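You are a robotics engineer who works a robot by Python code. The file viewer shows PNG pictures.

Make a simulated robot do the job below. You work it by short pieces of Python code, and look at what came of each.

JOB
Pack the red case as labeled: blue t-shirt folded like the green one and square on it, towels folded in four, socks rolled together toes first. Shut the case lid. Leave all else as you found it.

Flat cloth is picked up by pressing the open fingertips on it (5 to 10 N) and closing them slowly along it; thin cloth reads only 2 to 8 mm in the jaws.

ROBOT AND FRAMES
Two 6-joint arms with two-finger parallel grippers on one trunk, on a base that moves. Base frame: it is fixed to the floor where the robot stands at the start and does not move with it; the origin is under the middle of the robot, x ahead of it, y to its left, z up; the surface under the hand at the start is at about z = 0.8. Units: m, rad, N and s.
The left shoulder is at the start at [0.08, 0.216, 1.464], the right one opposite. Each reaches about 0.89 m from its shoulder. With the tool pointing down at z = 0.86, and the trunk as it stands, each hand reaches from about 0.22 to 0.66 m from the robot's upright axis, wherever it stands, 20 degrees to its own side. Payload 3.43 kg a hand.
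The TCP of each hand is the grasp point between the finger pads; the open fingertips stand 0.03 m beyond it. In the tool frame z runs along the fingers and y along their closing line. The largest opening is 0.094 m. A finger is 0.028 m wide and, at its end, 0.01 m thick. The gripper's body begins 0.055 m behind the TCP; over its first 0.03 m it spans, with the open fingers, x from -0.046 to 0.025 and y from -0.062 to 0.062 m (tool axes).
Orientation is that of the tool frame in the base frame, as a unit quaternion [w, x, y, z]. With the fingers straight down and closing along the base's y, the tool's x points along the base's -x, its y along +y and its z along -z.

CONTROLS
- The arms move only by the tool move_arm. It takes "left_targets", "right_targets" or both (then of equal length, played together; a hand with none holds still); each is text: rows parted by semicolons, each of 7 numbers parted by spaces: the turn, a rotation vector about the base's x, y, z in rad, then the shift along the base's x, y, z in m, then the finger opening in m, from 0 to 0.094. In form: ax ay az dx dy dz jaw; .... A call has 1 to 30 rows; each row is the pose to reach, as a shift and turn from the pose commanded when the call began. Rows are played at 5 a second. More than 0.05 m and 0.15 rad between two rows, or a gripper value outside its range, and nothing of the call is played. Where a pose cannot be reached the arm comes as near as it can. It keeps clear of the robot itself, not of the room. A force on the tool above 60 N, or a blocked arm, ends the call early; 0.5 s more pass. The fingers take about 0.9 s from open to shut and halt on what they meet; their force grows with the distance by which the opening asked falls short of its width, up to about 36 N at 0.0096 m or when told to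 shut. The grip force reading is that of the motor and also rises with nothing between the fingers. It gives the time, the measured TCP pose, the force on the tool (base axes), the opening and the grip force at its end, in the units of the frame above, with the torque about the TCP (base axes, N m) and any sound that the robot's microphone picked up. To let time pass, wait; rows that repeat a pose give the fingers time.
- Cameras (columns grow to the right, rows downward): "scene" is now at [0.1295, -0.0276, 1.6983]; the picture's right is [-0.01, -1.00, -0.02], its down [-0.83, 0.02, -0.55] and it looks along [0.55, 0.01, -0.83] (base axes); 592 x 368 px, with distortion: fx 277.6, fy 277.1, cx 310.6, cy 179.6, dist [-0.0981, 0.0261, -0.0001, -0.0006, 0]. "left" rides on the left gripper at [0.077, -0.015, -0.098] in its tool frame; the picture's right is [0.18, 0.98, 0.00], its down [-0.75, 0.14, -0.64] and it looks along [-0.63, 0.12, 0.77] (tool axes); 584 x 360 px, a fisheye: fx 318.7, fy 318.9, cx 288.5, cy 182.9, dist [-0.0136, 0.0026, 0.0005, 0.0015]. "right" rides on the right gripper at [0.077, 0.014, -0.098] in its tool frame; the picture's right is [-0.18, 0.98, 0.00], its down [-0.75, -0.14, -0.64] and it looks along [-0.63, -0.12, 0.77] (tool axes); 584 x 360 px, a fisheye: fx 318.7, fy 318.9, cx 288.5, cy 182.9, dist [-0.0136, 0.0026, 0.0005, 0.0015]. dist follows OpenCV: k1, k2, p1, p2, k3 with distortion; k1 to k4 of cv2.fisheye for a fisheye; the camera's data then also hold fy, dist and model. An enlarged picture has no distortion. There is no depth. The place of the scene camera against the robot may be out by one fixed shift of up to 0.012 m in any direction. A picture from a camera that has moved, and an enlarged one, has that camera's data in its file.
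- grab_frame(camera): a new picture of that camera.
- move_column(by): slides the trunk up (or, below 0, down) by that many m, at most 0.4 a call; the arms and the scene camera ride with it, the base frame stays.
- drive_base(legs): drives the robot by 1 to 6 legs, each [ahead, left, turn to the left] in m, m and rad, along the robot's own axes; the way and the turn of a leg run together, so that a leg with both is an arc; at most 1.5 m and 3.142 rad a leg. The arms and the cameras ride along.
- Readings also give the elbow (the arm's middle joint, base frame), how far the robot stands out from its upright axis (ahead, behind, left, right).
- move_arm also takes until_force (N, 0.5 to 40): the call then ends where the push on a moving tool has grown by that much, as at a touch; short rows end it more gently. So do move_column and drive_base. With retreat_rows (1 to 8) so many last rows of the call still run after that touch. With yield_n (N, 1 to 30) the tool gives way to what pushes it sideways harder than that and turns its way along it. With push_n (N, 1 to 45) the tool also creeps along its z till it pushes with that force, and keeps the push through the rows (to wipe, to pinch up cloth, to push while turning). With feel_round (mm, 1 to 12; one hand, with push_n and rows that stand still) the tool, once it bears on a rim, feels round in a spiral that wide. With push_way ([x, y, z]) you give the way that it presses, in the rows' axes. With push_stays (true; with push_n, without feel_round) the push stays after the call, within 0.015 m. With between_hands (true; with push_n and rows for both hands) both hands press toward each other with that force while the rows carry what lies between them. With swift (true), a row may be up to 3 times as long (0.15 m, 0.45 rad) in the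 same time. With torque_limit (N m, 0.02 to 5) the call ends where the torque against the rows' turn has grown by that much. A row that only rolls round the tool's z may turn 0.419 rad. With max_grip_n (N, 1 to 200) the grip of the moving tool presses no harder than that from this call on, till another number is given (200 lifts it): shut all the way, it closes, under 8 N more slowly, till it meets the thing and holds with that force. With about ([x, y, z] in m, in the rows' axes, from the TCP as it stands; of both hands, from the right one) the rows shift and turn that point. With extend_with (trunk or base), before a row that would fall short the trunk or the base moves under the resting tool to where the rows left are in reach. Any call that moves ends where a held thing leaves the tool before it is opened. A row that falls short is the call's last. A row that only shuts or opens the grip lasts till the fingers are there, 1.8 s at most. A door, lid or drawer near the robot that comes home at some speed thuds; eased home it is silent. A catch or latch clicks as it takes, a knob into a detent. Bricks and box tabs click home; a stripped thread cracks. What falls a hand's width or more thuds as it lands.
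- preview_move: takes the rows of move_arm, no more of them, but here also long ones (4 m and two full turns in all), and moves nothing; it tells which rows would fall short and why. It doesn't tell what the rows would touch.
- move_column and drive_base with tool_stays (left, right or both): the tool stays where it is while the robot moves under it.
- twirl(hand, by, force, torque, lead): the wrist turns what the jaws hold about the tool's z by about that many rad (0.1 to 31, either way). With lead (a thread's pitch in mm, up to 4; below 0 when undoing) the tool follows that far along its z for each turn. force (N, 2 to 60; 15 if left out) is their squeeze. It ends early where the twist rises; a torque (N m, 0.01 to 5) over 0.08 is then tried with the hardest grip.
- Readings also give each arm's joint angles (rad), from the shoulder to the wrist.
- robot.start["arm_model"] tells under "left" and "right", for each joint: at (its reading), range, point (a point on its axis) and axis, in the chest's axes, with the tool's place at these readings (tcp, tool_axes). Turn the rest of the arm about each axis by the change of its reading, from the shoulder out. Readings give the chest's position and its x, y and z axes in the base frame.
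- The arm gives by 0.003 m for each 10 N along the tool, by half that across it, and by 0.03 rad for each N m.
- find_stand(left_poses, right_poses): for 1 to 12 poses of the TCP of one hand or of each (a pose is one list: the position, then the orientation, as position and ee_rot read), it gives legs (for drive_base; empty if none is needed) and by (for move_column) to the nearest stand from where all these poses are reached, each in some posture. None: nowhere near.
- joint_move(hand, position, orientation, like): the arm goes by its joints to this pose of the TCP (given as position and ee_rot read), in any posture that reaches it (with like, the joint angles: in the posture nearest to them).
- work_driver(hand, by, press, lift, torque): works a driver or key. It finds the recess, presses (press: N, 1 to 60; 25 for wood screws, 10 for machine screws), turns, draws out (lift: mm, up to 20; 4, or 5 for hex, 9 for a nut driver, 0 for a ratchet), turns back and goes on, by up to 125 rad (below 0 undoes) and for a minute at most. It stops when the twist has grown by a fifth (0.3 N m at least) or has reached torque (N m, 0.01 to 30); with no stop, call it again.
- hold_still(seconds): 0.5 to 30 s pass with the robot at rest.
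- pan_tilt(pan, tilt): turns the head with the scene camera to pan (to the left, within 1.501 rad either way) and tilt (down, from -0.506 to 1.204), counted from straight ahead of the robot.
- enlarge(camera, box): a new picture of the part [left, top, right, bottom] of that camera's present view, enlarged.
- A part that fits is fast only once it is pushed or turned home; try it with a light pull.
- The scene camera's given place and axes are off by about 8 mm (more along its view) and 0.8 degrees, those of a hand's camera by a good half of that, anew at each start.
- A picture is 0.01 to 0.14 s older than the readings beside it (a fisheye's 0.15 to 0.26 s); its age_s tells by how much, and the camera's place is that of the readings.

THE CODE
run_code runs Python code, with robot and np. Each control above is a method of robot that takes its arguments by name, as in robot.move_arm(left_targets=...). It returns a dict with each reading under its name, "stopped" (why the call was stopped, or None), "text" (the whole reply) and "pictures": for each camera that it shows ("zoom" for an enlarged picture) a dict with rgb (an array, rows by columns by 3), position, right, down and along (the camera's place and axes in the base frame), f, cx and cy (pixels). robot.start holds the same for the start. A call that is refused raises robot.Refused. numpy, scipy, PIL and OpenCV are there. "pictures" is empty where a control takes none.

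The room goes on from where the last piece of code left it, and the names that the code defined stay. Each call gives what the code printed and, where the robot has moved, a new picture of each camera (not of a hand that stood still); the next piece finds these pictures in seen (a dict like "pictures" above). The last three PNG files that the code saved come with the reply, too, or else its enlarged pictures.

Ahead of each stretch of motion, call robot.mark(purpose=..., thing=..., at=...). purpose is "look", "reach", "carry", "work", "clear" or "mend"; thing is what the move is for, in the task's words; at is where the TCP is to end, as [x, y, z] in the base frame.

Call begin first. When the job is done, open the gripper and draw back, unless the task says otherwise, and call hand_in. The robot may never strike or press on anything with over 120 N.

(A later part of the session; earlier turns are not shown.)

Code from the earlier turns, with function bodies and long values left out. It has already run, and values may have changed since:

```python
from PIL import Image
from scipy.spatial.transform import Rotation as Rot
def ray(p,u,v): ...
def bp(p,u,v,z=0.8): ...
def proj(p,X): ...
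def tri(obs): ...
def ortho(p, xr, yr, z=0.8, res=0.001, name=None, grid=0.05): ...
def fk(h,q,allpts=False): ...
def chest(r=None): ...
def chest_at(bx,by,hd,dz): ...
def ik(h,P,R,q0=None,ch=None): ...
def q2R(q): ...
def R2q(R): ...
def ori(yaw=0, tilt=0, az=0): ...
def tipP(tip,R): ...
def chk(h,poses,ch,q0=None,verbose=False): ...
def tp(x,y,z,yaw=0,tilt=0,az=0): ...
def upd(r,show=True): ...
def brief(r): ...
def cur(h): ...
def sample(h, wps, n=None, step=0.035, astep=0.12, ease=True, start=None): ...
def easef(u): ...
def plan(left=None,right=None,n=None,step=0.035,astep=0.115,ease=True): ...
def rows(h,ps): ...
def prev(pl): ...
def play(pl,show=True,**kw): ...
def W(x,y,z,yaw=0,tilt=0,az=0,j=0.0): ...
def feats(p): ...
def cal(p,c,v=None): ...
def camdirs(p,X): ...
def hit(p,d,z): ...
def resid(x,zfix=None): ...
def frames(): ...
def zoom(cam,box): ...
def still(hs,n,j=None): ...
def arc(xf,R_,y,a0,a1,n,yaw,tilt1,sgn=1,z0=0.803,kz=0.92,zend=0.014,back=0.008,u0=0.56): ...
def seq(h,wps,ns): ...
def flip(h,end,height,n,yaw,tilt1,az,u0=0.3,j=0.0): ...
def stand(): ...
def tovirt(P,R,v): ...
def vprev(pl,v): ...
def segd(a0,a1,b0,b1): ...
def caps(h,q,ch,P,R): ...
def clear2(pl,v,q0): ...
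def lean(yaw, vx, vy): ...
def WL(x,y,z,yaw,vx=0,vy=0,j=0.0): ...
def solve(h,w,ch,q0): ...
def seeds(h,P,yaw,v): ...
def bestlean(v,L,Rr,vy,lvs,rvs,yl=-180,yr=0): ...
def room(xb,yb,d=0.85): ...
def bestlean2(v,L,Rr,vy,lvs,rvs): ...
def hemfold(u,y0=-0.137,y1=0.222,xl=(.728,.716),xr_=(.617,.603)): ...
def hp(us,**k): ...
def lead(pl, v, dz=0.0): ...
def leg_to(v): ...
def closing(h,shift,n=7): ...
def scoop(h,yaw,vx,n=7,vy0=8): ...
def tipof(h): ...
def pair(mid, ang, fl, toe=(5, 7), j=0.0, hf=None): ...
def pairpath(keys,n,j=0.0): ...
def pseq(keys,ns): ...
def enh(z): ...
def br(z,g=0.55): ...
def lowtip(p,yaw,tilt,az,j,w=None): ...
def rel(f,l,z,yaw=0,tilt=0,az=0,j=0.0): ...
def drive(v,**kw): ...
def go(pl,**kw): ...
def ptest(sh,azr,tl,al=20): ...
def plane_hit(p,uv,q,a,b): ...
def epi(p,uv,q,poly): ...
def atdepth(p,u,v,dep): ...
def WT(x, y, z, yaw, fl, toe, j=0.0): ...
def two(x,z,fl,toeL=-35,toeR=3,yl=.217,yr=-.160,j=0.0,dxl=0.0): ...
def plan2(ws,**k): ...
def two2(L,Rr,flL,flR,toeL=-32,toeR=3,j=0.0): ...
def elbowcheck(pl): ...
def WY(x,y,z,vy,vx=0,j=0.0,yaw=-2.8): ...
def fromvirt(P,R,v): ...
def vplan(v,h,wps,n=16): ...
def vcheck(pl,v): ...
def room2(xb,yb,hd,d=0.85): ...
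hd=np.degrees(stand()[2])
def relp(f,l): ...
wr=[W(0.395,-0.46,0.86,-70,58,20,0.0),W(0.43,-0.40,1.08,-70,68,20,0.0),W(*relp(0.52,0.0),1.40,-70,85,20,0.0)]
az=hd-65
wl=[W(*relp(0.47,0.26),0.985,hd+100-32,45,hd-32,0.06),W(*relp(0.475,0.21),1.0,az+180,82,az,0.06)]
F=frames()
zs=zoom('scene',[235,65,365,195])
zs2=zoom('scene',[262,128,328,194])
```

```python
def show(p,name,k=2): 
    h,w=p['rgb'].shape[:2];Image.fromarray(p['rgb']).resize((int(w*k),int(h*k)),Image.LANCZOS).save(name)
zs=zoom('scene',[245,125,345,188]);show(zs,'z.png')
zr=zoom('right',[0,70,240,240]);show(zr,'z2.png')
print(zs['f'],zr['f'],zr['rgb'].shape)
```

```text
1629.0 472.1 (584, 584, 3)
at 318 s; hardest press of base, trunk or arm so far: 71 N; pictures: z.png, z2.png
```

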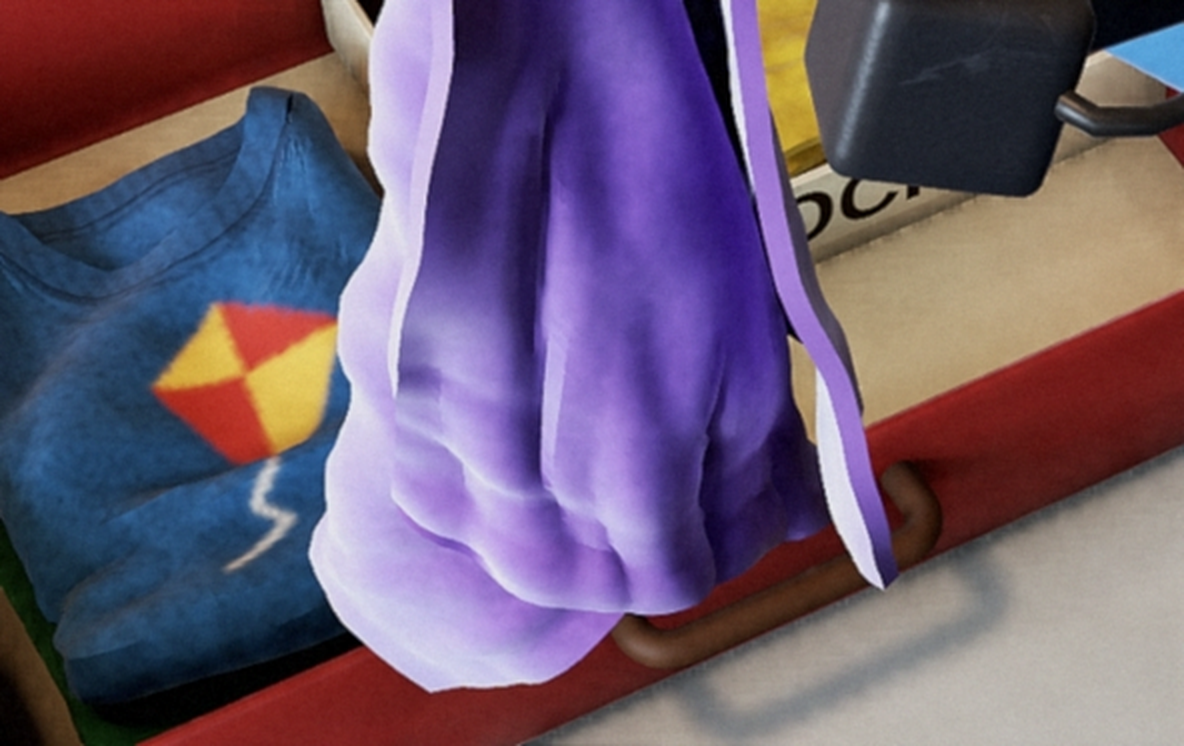

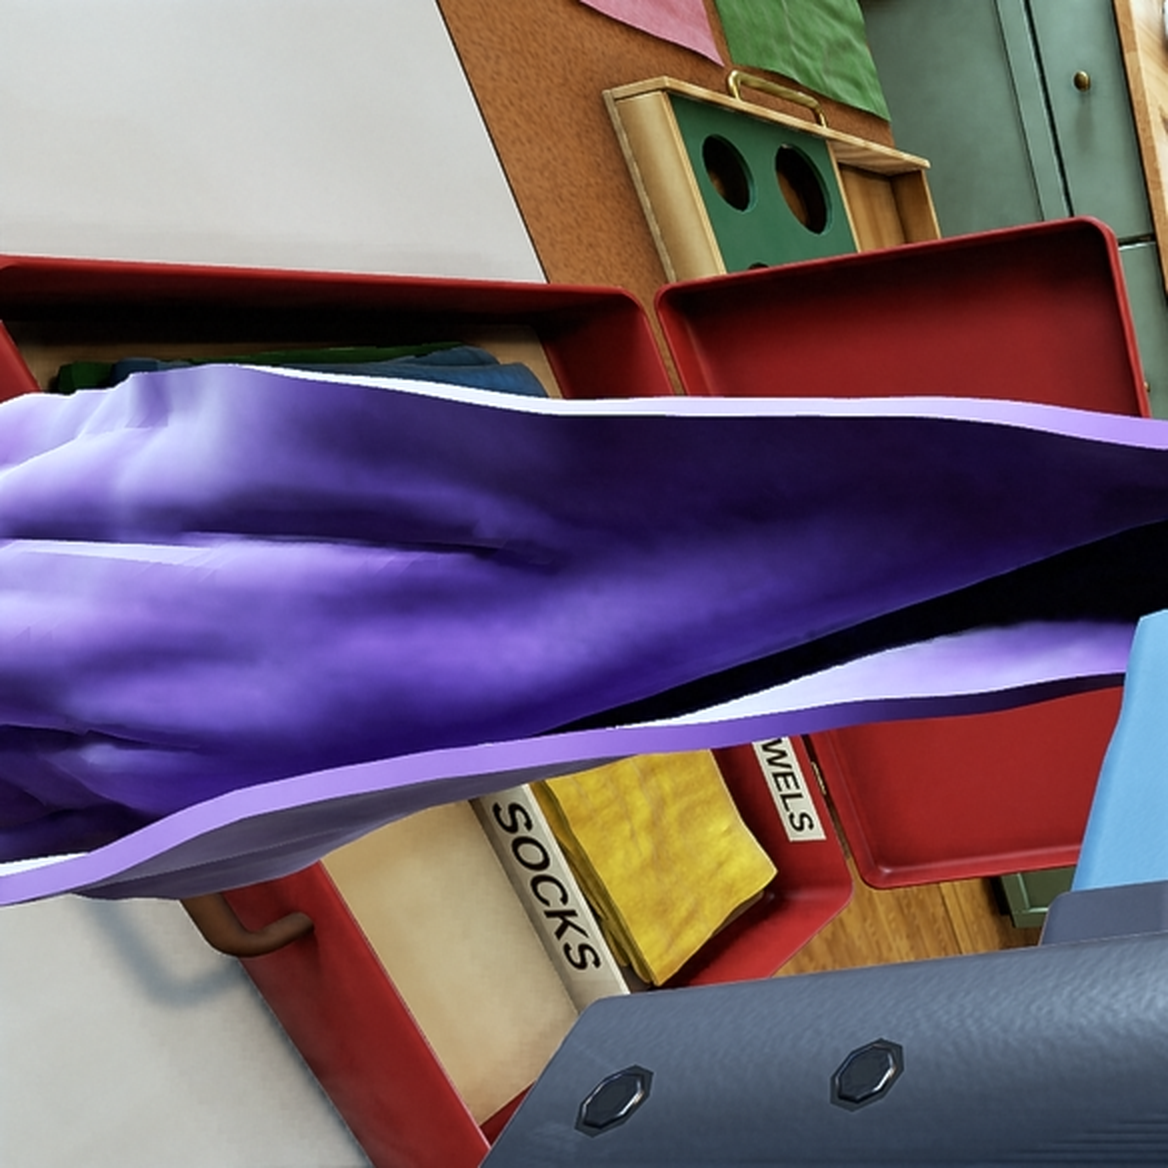

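```python
robot.mark(purpose='reach',thing='second corner of the purple towel',at=[0.49,-0.15,1.19])
pl=plan(left=[W(0.485,-0.175,1.19,az+180-5,88,az-5,0.06)])
go(pl)
F=frames()
show(F['left'],'l.png');show(F['scene'],'s.png')
```

```text
t=320.2 stop=None
 l p=[ 0.4881 -0.1456  1.1914] tip=[ 0.4847 -0.1754  1.1904] F=[0.7, 1.7, -1.1] w=0.0603 g=0.2 q=[ 0.59  0.11  0.    1.97  1.68 -1.78  2.09]
 r p=[ 0.4089 -0.3685  1.4029] tip=[ 0.4369 -0.3582  1.4001] F=[-3.8, -1.6, 0.3] w=0.0030 g=35.9 q=[-0.24  0.45  0.    2.55  0.56 -1.55  1.48]
  > left joints allow a turn about the tool's z of: [5.061, -0.873]
  > hardest press of base, trunk or arm so far: 71 N
  > stops so far: 2
at 320 s; hardest press of base, trunk or arm so far: 71 N; pictures: scene, left, l.png, s.png
```

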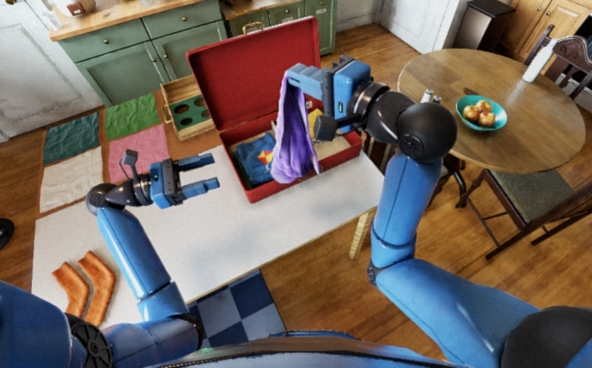

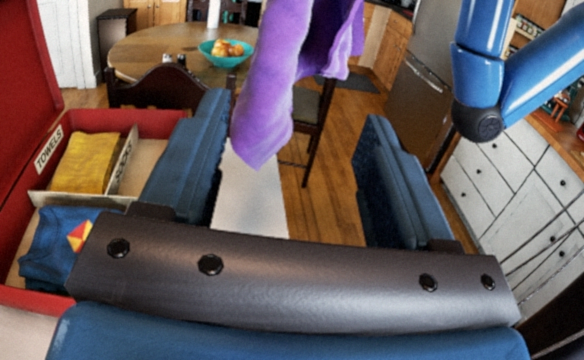

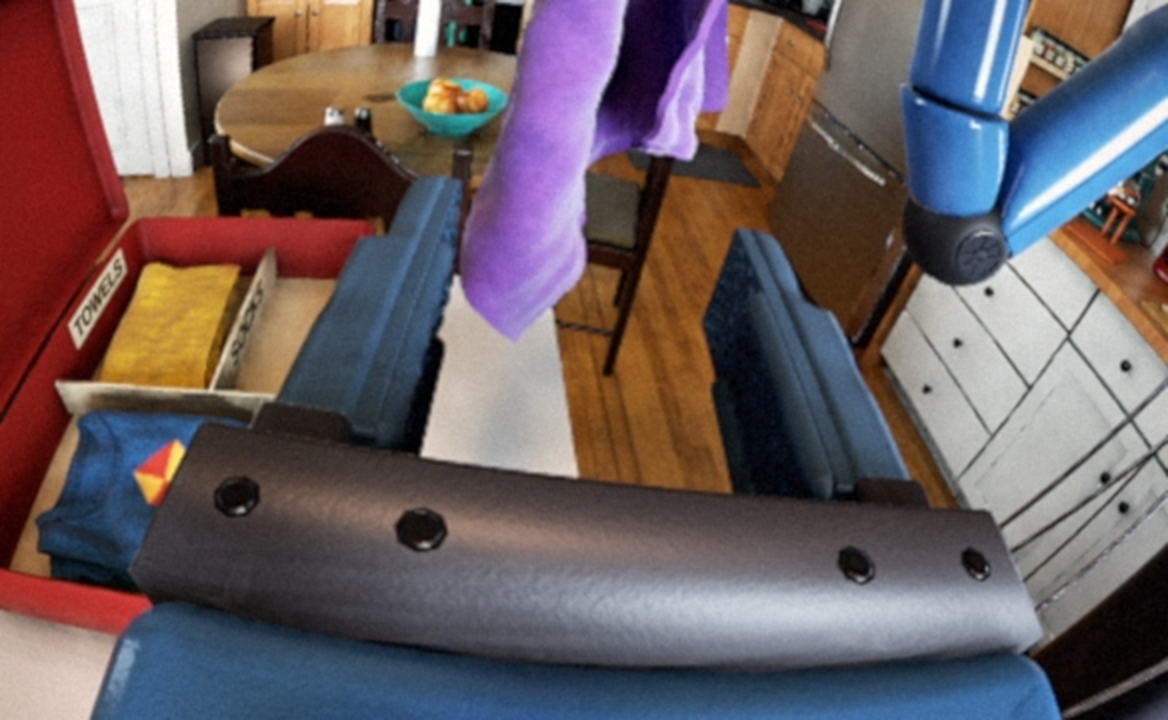

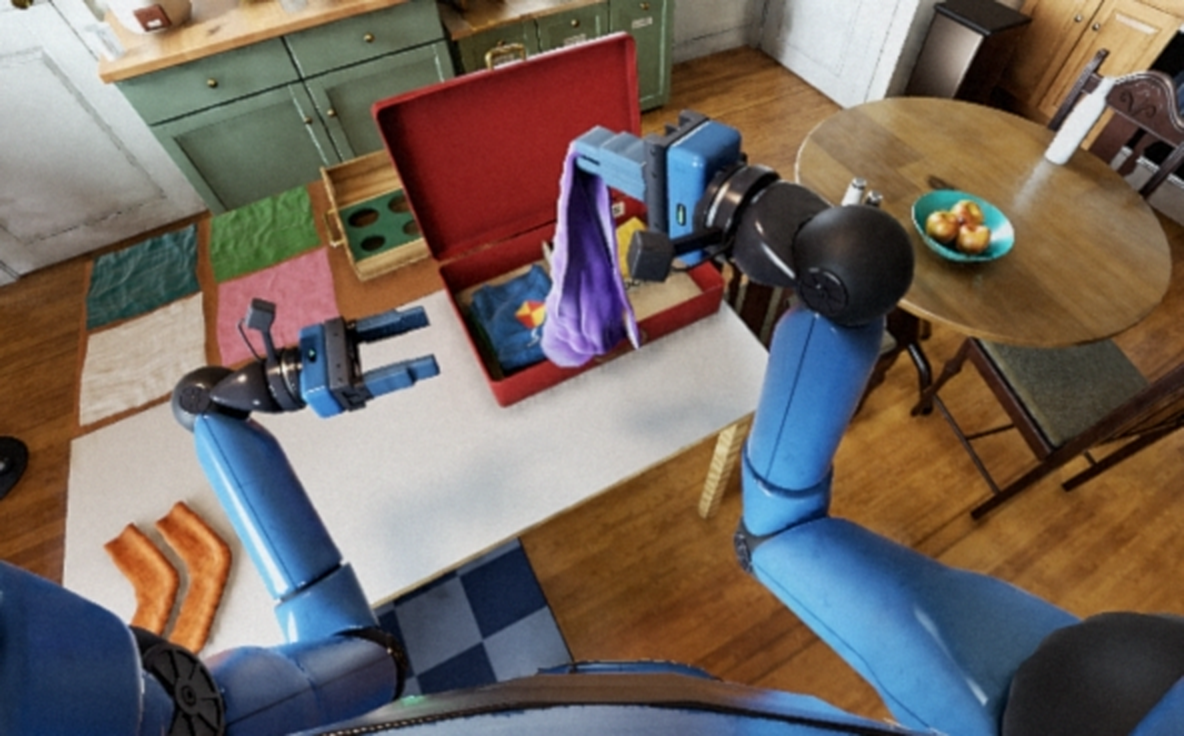

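```python
zl=zoom('left',[205,0,385,180]);show(zl,'z.png')
zs=zoom('scene',[245,125,345,188]);show(zs,'z2.png')
```

```text
at 320 s; hardest press of base, trunk or arm so far: 71 N; pictures: z.png, z2.png
```

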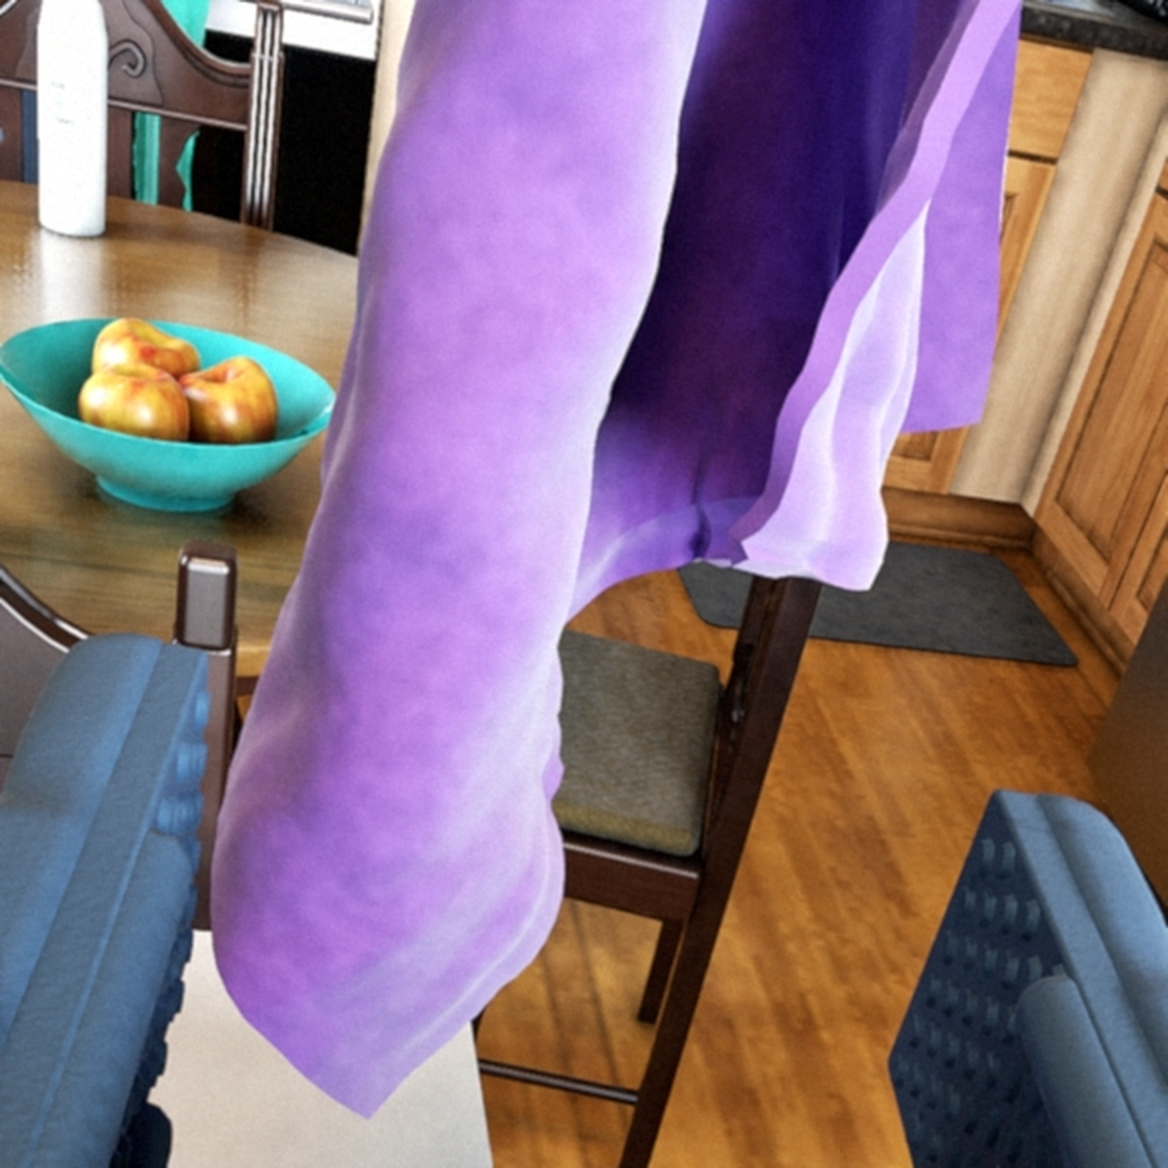

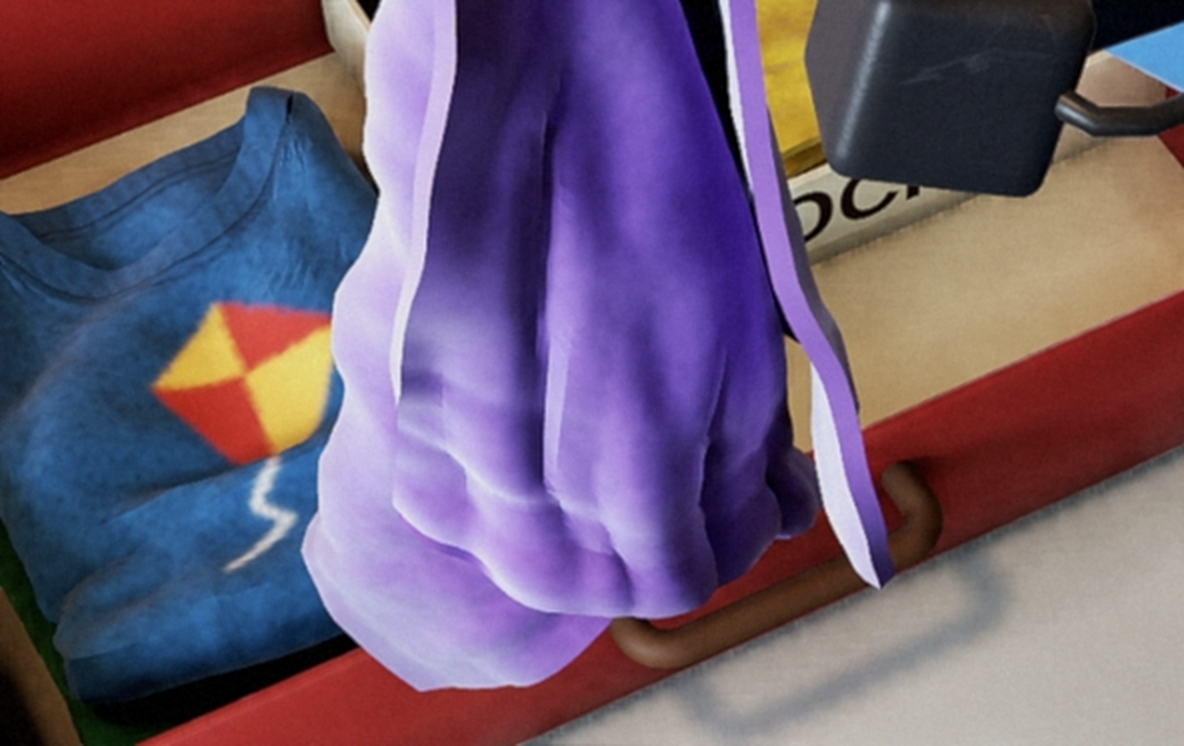

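```python
G=tri([(zl,186,558),(zs,209,345)]);A=tri([(zl,490,212),(zs,441,292)]);print('G',G,'A',A)
for uv in [(197,247),(199,200),(198,225),(215,265)]:
    for uv2 in [(367,267),(372,280),(388,215)]:
        print(uv,uv2,tri([(zl,*uv2),(zs,*uv)]))
print(tipof('right'))
```

```text
G (array([ 0.4802, -0.3098,  1.0464]), [0.0014702965318829553, 0.001470296531882932]) A (array([ 0.3793, -0.3768,  1.1682]), [0.002143123148945742, 0.0021431231489457414])
(197, 247) (367, 267) (array([ 0.4415, -0.3033,  1.17  ]), [0.0018645083580624536, 0.0018645083580624518])
(197, 247) (372, 280) (array([ 0.4408, -0.3026,  1.1682]), [0.003790665064614649, 0.003790665064614694])
(197, 247) (388, 215) (array([ 0.4363, -0.3029,  1.1828]), [0.002024922009865329, 0.002024922009865356])
(199, 200) (367, 267) (array([ 0.4475, -0.3069,  1.1758]), [0.01092550531466801, 0.0109255053146679])
(199, 200) (372, 280) (array([ 0.4468, -0.306 ,  1.1741]), [0.012859953598754291, 0.012859953598754496])
(199, 200) (388, 215) (array([ 0.4423, -0.3067,  1.1882]), [0.00685093798462474, 0.006850937984624665])
(198, 225) (367, 267) (array([ 0.4444, -0.305 ,  1.1726]), [0.006111242341430913, 0.006111242341430852])
(198, 225) (372, 280) (array([ 0.4436, -0.3042,  1.1709]), [0.008041924217137347, 0.008041924217137226])
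(198, 225) (388, 215) (array([ 0.4391, -0.3047,  1.1852]), [0.0021338019522623023, 0.002133801952262252])
(215, 265) (367, 267) (array([ 0.4373, -0.3087,  1.1654]), [0.0014034515485360807, 0.001403451548536182])
(215, 265) (372, 280) (array([ 0.4365, -0.308 ,  1.1635]), [0.0005706879643866224, 0.000570687964386531])
(215, 265) (388, 215) (array([ 0.432 , -0.3081,  1.1787]), [0.005325171454440951, 0.005325171454440905])
[ 0.4369 -0.3582  1.4001]
at 320 s; hardest press of base, trunk or arm so far: 71 N; pictures: none, as the robot has not moved
```

```python
def epi(pa,u,v,pb,curve):
    # best match of a point in pa with a polyline in pb
    c=np.array(curve,float);best=None
    for a,b in zip(c,c[1:]):
        for t in np.linspace(0,1,20):
            w=a+(b-a)*t;X,e=tri([(pa,u,v),(pb,*w)])
            if best is None or e[0]<best[1]: best=(X,e[0],w)
    return np.round(best[0],4),round(best[1],4),np.round(best[2])
rimS=[(223,0),(221,40),(212,80),(208,125),(199,165),(199,200),(197,247)]
for uv in [(495,10),(470,60),(452,105),(425,140),(400,190),(390,235),(370,265)]: print('rim',uv,epi(zl,*uv,zs,rimS))
botS=[(197,247),(215,265),(240,277),(255,297),(300,308),(345,305),(358,292),(390,270)]
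for uv in [(375,282),(395,288),(412,291),(434,295)]: print('bot',uv,epi(zl,*uv,zs,botS))
lobeS=[(185,0),(183,70),(190,100),(167,145),(168,200),(158,235),(151,272),(165,310),(209,345)]
for uv in [(260,50),(240,150),(230,250),(200,350),(170,450)]: print('lobe',uv,epi(zl,*uv,zs,lobeS))
for uv in [(340,50),(325,150),(298,230),(285,310)]: print('lobe edge',uv,[np.round(ray(zl,*uv)*(yy-zl['position'][1])/ray(zl,*uv)[1]+zl['position'],3) for yy in (-0.33,-0.35)])
```

```text
rim (495, 10) (array([ 0.4241, -0.3052,  1.2361]), 0.0001, array([199., 171.]))
rim (470, 60) (array([ 0.4267, -0.3049,  1.2246]), 0.0, array([199., 187.]))
rim (452, 105) (array([ 0.4284, -0.3042,  1.2141]), 0.0002, array([199., 202.]))
rim (425, 140) (array([ 0.4329, -0.3048,  1.2046]), 0.0002, array([199., 210.]))
rim (400, 190) (array([ 0.4361, -0.3042,  1.191 ]), 0.0001, array([198., 227.]))
rim (390, 235) (array([ 0.4363, -0.3024,  1.1793]), 0.0003, array([197., 247.]))
rim (370, 265) (array([ 0.4409, -0.3031,  1.1708]), 0.0019, array([197., 247.]))
bot (375, 282) (array([ 0.4337, -0.3121,  1.1609]), 0.0, array([228., 271.]))
bot (395, 288) (array([ 0.4255, -0.3162,  1.1582]), 0.0, array([247., 286.]))
bot (412, 291) (array([ 0.4185, -0.3193,  1.1567]), 0.0, array([262., 299.]))
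bot (434, 295) (array([ 0.4081, -0.3302,  1.1532]), 0.0017, array([300., 308.]))
lobe (260, 50) (array([ 0.4787, -0.3217,  1.2151]), 0.0001, array([188.,  92.]))
lobe (240, 150) (array([ 0.4813, -0.3128,  1.1923]), 0.0002, array([172., 136.]))
lobe (230, 250) (array([ 0.4804, -0.307 ,  1.1665]), 0.0001, array([168., 186.]))
lobe (200, 350) (array([ 0.4858, -0.3017,  1.1368]), 0.0001, array([161., 226.]))
lobe (170, 450) (array([ 0.4916, -0.2948,  1.1036]), 0.0002, array([151., 270.]))
lobe edge (340, 50) [array([ 0.455, -0.33 ,  1.217]), array([ 0.451, -0.35 ,  1.213])]
lobe edge (325, 150) [array([ 0.454, -0.33 ,  1.191]), array([ 0.449, -0.35 ,  1.186])]
lobe edge (298, 230) [array([ 0.457, -0.33 ,  1.167]), array([ 0.453, -0.35 ,  1.16 ])]
lobe edge (285, 310) [array([ 0.456, -0.33 ,  1.14 ]), array([ 0.452, -0.35 ,  1.131])]
at 320 s; hardest press of base, trunk or arm so far: 71 N; pictures: none, as the robot has not moved
```

```python
robot.mark(purpose='reach',thing='second corner of the purple towel',at=[0.429,-0.296,1.185])
AZ=-108
go(plan(left=[W(0.46,-0.225,1.185,AZ+180+4,88,AZ+4,0.048),W(0.4345,-0.28,1.183,AZ+180,88,AZ,0.042)]))
F=frames();show(F['left'],'l.png')
zs=zoom('scene',[235,115,345,188]);show(zs,'z2.png')
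```

```text
t=321.9 stop=None
 l p=[ 0.4439 -0.2513  1.183 ] tip=[ 0.4346 -0.2798  1.182 ] F=[0.2, 1.8, -0.7] w=0.0411 g=0.1 q=[ 0.28  0.1   0.    1.96  1.62 -1.7   2.06]
 r p=[ 0.4093 -0.3683  1.4029] tip=[ 0.4373 -0.358   1.4001] F=[-3.2, -1.2, 0.1] w=0.0030 g=36.3 q=[-0.24  0.45  0.    2.55  0.56 -1.55  1.48]
  > left joints allow a turn about the tool's z of: [5.061, -0.873]
  > hardest press of base, trunk or arm so far: 71 N
  > stops so far: 2
at 323 s; hardest press of base, trunk or arm so far: 71 N; pictures: scene, left, l.png, z2.png
```

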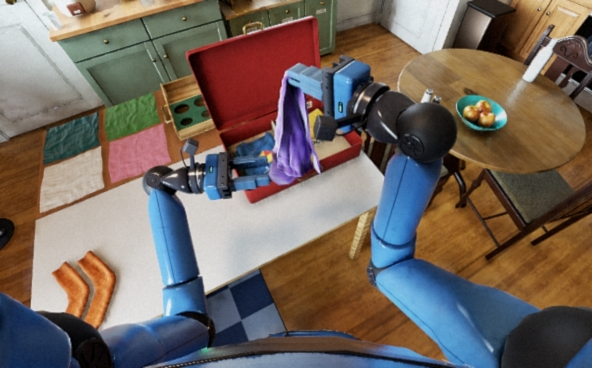

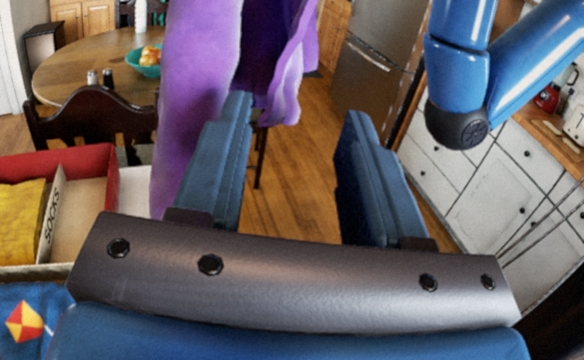

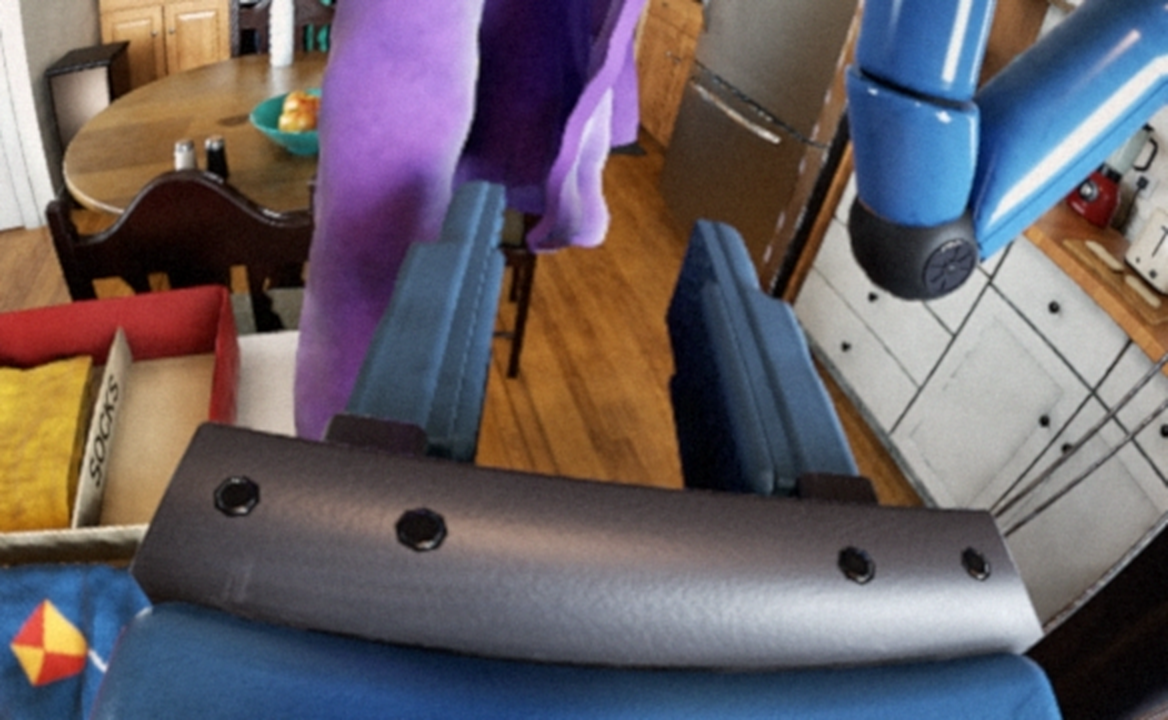

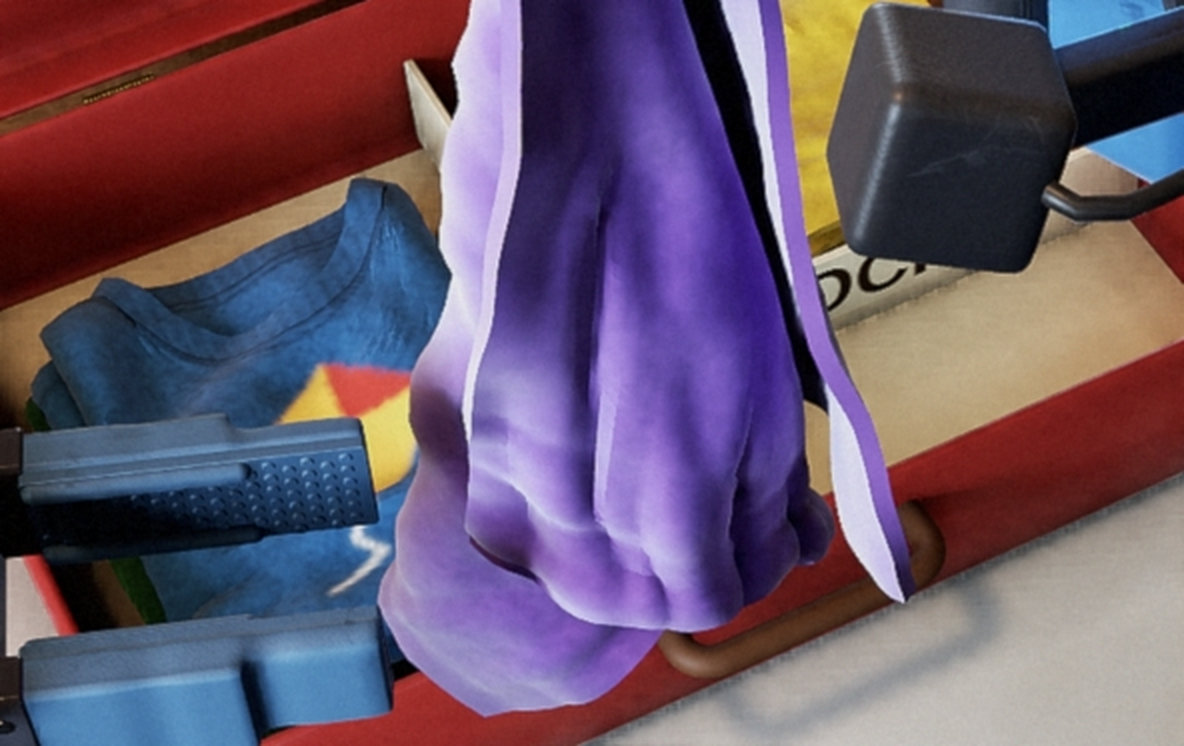

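```python
zl2=zoom('left',[225,30,345,150]);show(zl2,'z.png',1.6)
P,R=cur('left');T=tipof('left')
rimS=[(260,0),(257,80),(247,130),(240,175),(234,205),(235,230),(234,268)]
for uv in [(265,122),(273,105),(278,80),(287,58),(300,33)]:
    X,e,_=epi(F['left'],*uv,zs,rimS);print(uv,X,e,np.round(R.T@(X-T),4))
botS=[(234,268),(250,283),(268,290),(285,310),(325,313),(370,308),(373,295),(400,280)]
for uv in [(280,123),(290,122),(301,121)]:
    X,e,_=epi(F['left'],*uv,zs,botS);print(uv,X,e,np.round(R.T@(X-T),4))
```

```text
(265, 122) [ 0.4414 -0.3016  1.1701] 0.0009 [-0.0112 -0.0132  0.019 ]
(273, 105) [ 0.438  -0.3017  1.1796] 0.0001 [-0.0017 -0.01    0.0198]
(278, 80) [ 0.437  -0.3033  1.193 ] 0.0 [ 0.0118 -0.0096  0.0212]
(287, 58) [ 0.4344 -0.3039  1.205 ] 0.0001 [ 0.0238 -0.0073  0.0222]
(300, 33) [ 0.4305 -0.3038  1.2184] 0.0 [ 0.0373 -0.0036  0.0228]
(280, 123) [ 0.4166 -0.3394  1.1433] 0.0 [-0.0365 -0.0013  0.0635]
(290, 122) [ 0.4207 -0.3145  1.1604] 0.0 [-0.0202  0.0025  0.038 ]
(301, 121) [ 0.4149 -0.3139  1.1623] 0.0009 [-0.0183  0.0082  0.0392]
at 323 s; hardest press of base, trunk or arm so far: 71 N; pictures: z.png
```

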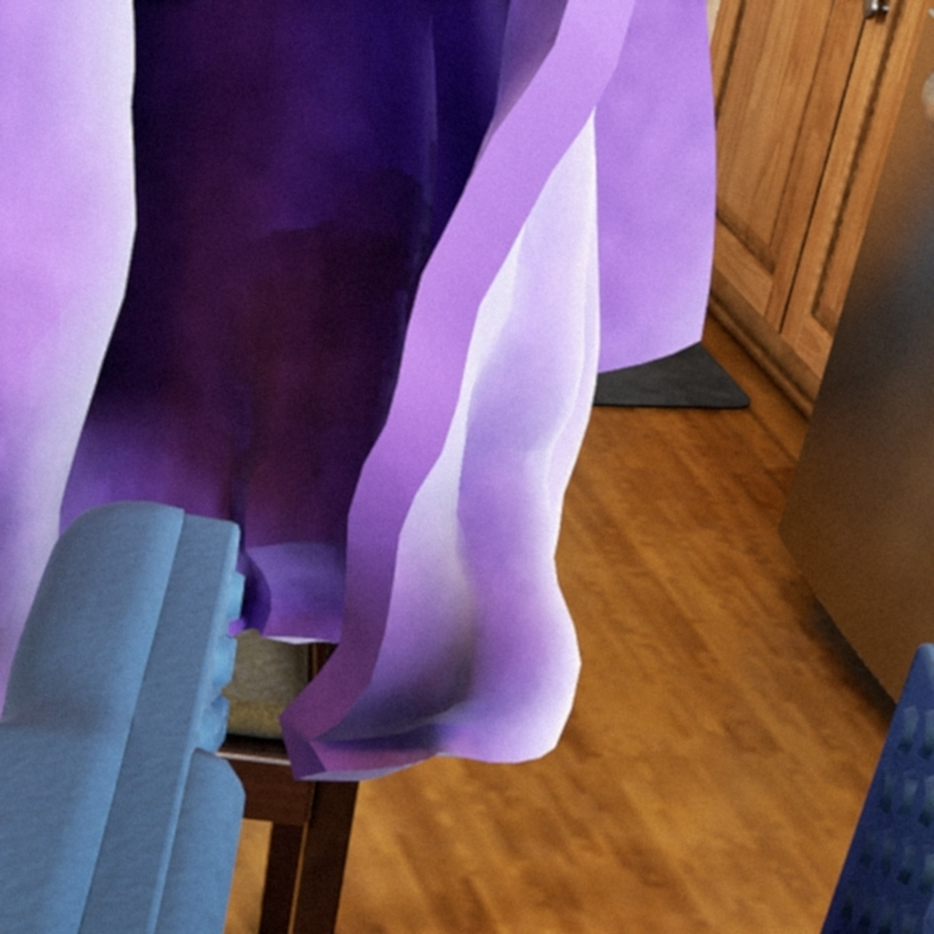

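```python
P,R=cur('left')
ps=[(P+R@np.array([0,-0.001,0.012]),R,0.042),(P+R@np.array([0,-0.002,0.03]),R,0.042),(P+R@np.array([0,-0.002,0.043]),R,0.04),(P+R@np.array([0,-0.003,0.045]),R,0.025)]+[(P+R@np.array([0,-0.003,0.045]),R,0.0)]*4
go({'left':ps})
F=frames();show(F['left'],'l.png')
zs=zoom('scene',[235,115,345,188]);show(zs,'z2.png')
```

```text
t=325.4 stop=None
 l p=[ 0.4335 -0.2952  1.1813] tip=[ 0.4243 -0.3237  1.1803] F=[0.6, 2.3, -0.6] w=0.0044 g=35.9 q=[ 0.16  0.1   0.    1.96  1.56 -1.58  2.05]
 r p=[ 0.4089 -0.3685  1.4029] tip=[ 0.4369 -0.3582  1.4001] F=[-3.1, -1.2, 0.1] w=0.0030 g=36.0 q=[-0.24  0.45  0.    2.55  0.56 -1.55  1.48]
  > left joints allow a turn about the tool's z of: [5.061, -0.873]
  > hardest press of base, trunk or arm so far: 71 N
  > stops so far: 2
at 326 s; hardest press of base, trunk or arm so far: 71 N; pictures: scene, left, l.png, z2.png
```

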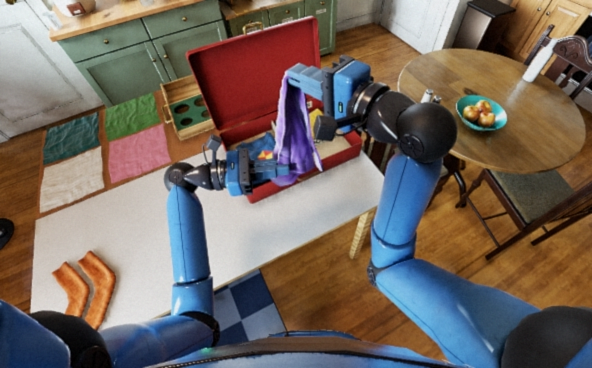

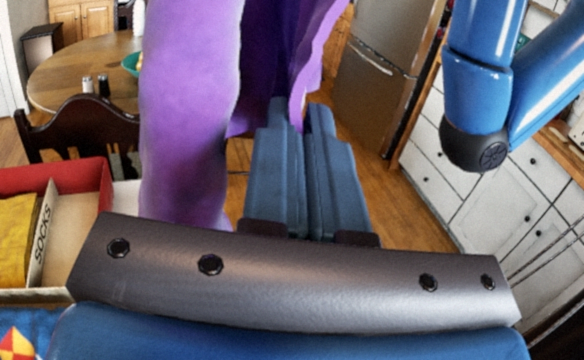

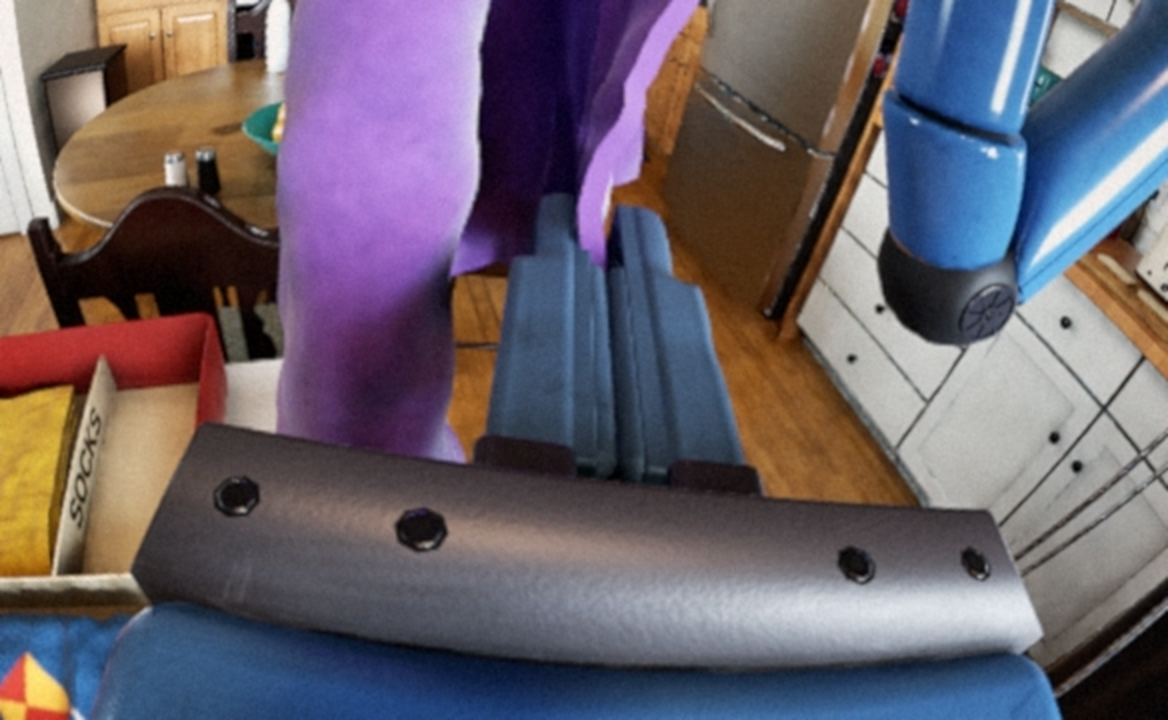

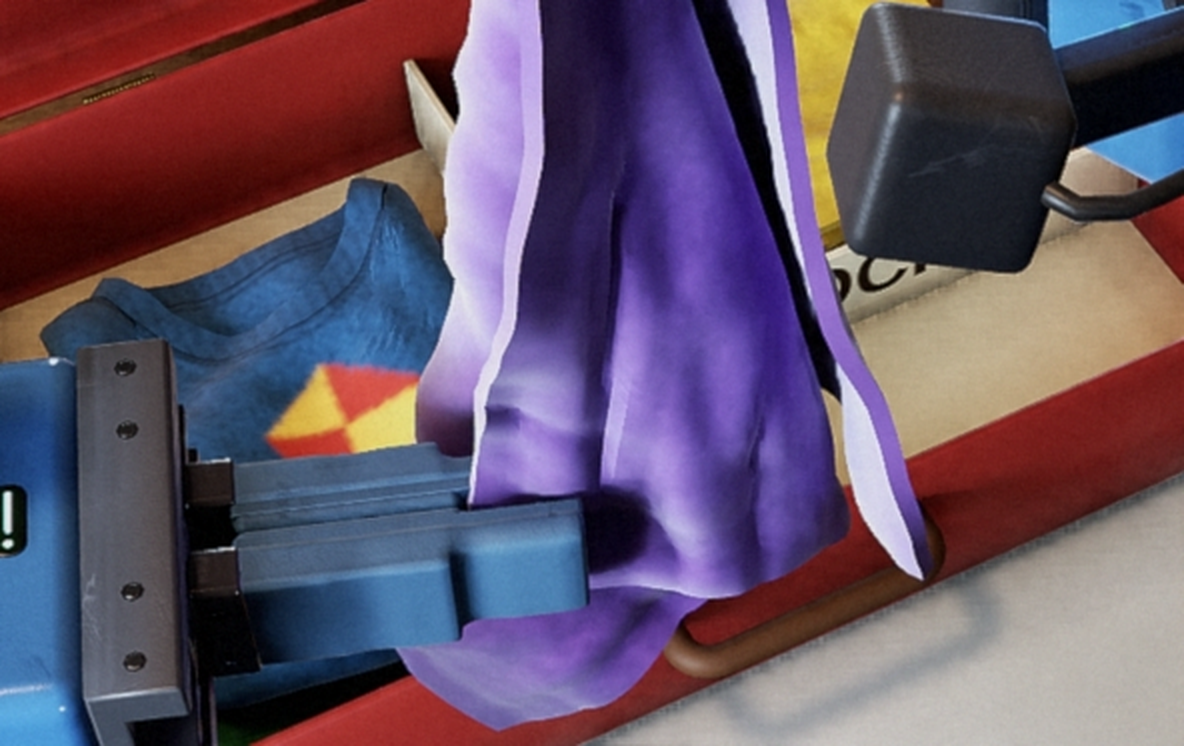

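```python
def RT(f,l,z,yaw,fl,toe,j=0.0):
    s=stand();Rz=Rot.from_rotvec([0,0,s[2]]).as_matrix()
    R=Rz@Rot.from_rotvec([0,-np.radians(fl),0]).as_matrix()@lean(yaw,0,toe)
    return (tipP([*relp(f,l),z],R),R,j)
def pv(pl): return elbowcheck(pl),robot.preview_move(**{h+'_targets':rows(h,ps if len(ps)<=30 else [ps[int(i)] for i in np.linspace(0,len(ps)-1,30)]) for h,ps in pl.items()})['text'][:500]
def tips(pl,h): return np.array([P+R[:,2]*0.03 for P,R,j in pl[h]])
for fl in [30,40]:
    pl=plan(left=[RT(0.5,0.108,1.135,90,fl,-12)],right=[RT(0.5,-0.108,1.145,-90,fl,38)])
    print(fl,len(pl['left']),pv(pl),np.round(np.linalg.norm(tips(pl,'left')-tips(pl,'right'),axis=1),3))
```

```text
30 13 ([], 'left hand would fall short: row 11, 12, 13 (row 11: joint 5 at its end (1 is at the shoulder); short by 0.003 m and 0.052 rad; the last pose is in reach with the trunk moved by 0.05 m; with extend_with the robot looks for a place from which the rows are in reach)') [0.215 0.204 0.193 0.183 0.174 0.168 0.166 0.169 0.176 0.186 0.197 0.207 0.216]
40 13 ([], 'every row is in reach') [0.215 0.205 0.194 0.183 0.174 0.169 0.167 0.17  0.177 0.186 0.197 0.208 0.216]
at 326 s; hardest press of base, trunk or arm so far: 71 N; pictures: scene
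```

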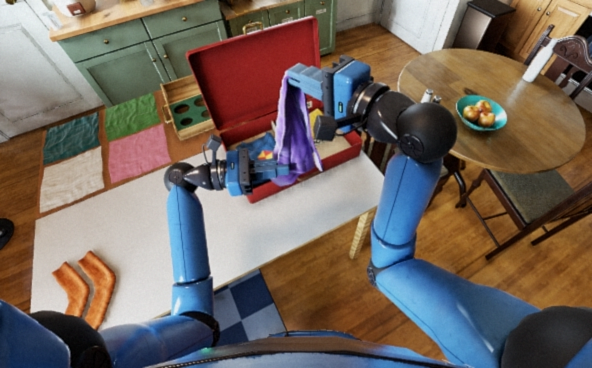

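```python
robot.mark(purpose='work',thing='purple towel: spread it between the hands',at=[*relp(0.48,0.11),1.16])
go(plan(left=[RT(0.5,0.11,1.135,90,40,-12)],right=[RT(0.5,-0.11,1.145,-90,40,38)],n=15))
F=frames();show(F['scene'],'s.png')
zs=zoom('scene',[215,130,385,237]);show(zs,'z2.png')
```

```text
t=330.3 stop=None
 l p=[ 0.4541 -0.2346  1.1576] tip=[ 0.4682 -0.2486  1.1351] F=[1.5, 0.6, -1.0] w=0.0044 g=35.7 q=[-0.14  0.04  0.    2.51  0.13 -1.82  1.72]
 r p=[ 0.3494 -0.4549  1.1632] tip=[ 0.3713 -0.4451  1.1452] F=[-3.0, -0.8, 1.3] w=0.0030 g=36.3 q=[ 0.06  0.06  0.    2.4   0.71 -1.74  1.64]
  > left joints allow a turn about the tool's z of: [4.712, -1.222]
  > right joints allow a turn about the tool's z of: [1.396, -4.538]
  > hardest press of base, trunk or arm so far: 71 N
  > stops so far: 2
at 332 s; hardest press of base, trunk or arm so far: 71 N; pictures: scene, right, left, s.png, z2.png
```

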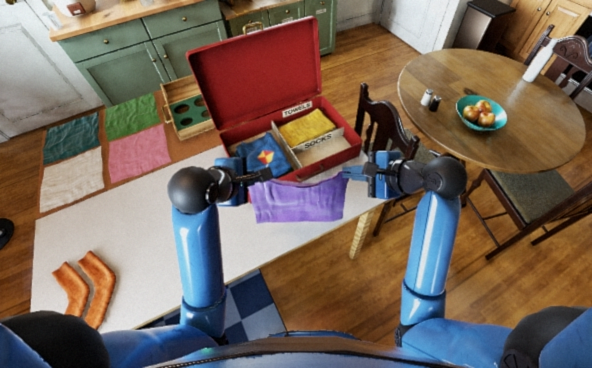

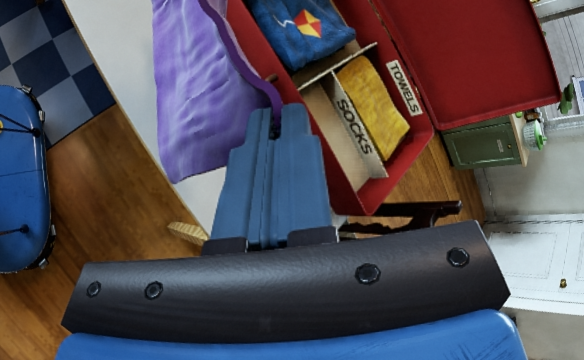

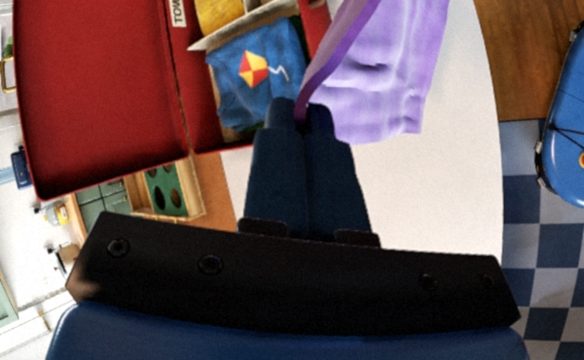

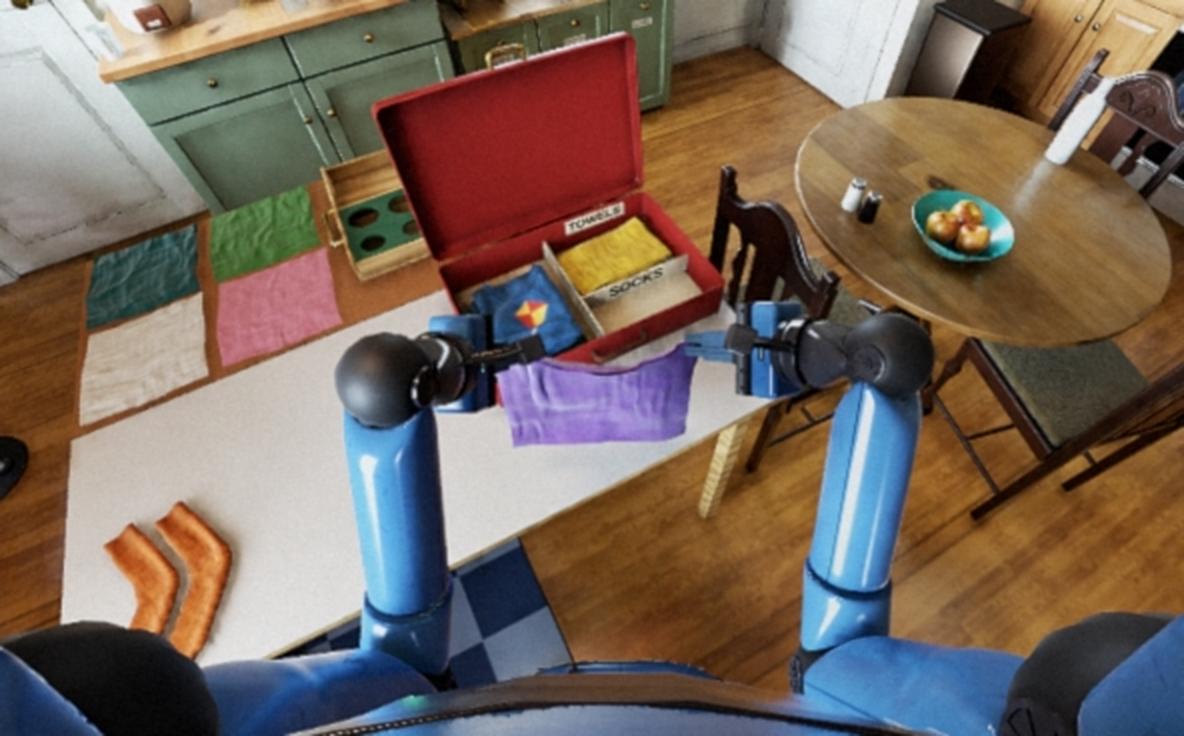

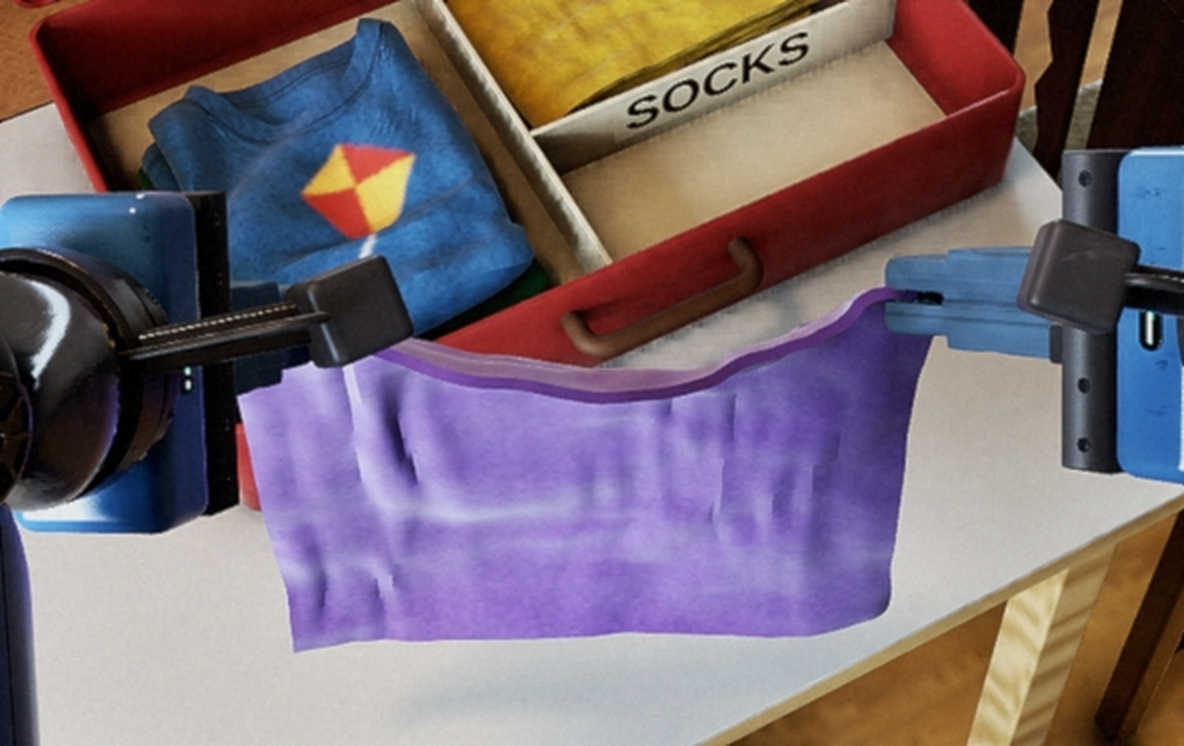

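```python
zl=zoom('left',[280,40,460,170]);show(zl,'z.png',1.5)
zr=zoom('right',[130,70,310,200]);show(zr,'z2.png',1.5)
G=tri([(zs,147,326),(F['left'],422,133)]);A=tri([(zs,443,305),(F['right'],171,183)]);print(G,A,np.linalg.norm(G[0]-A[0]))
print(tipof('left'),tipof('right'))
```

```text
(array([ 0.4685, -0.2117,  0.9108]), [0.0009951210848098964, 0.0009951210848098712]) (array([ 0.3647, -0.4514,  0.9102]), [0.0016307749511771529, 0.0016307749511771234]) 0.2612230220371492
[ 0.4682 -0.2486  1.1351] [ 0.3713 -0.4451  1.1452]
at 332 s; hardest press of base, trunk or arm so far: 71 N; pictures: z.png, z2.png
```

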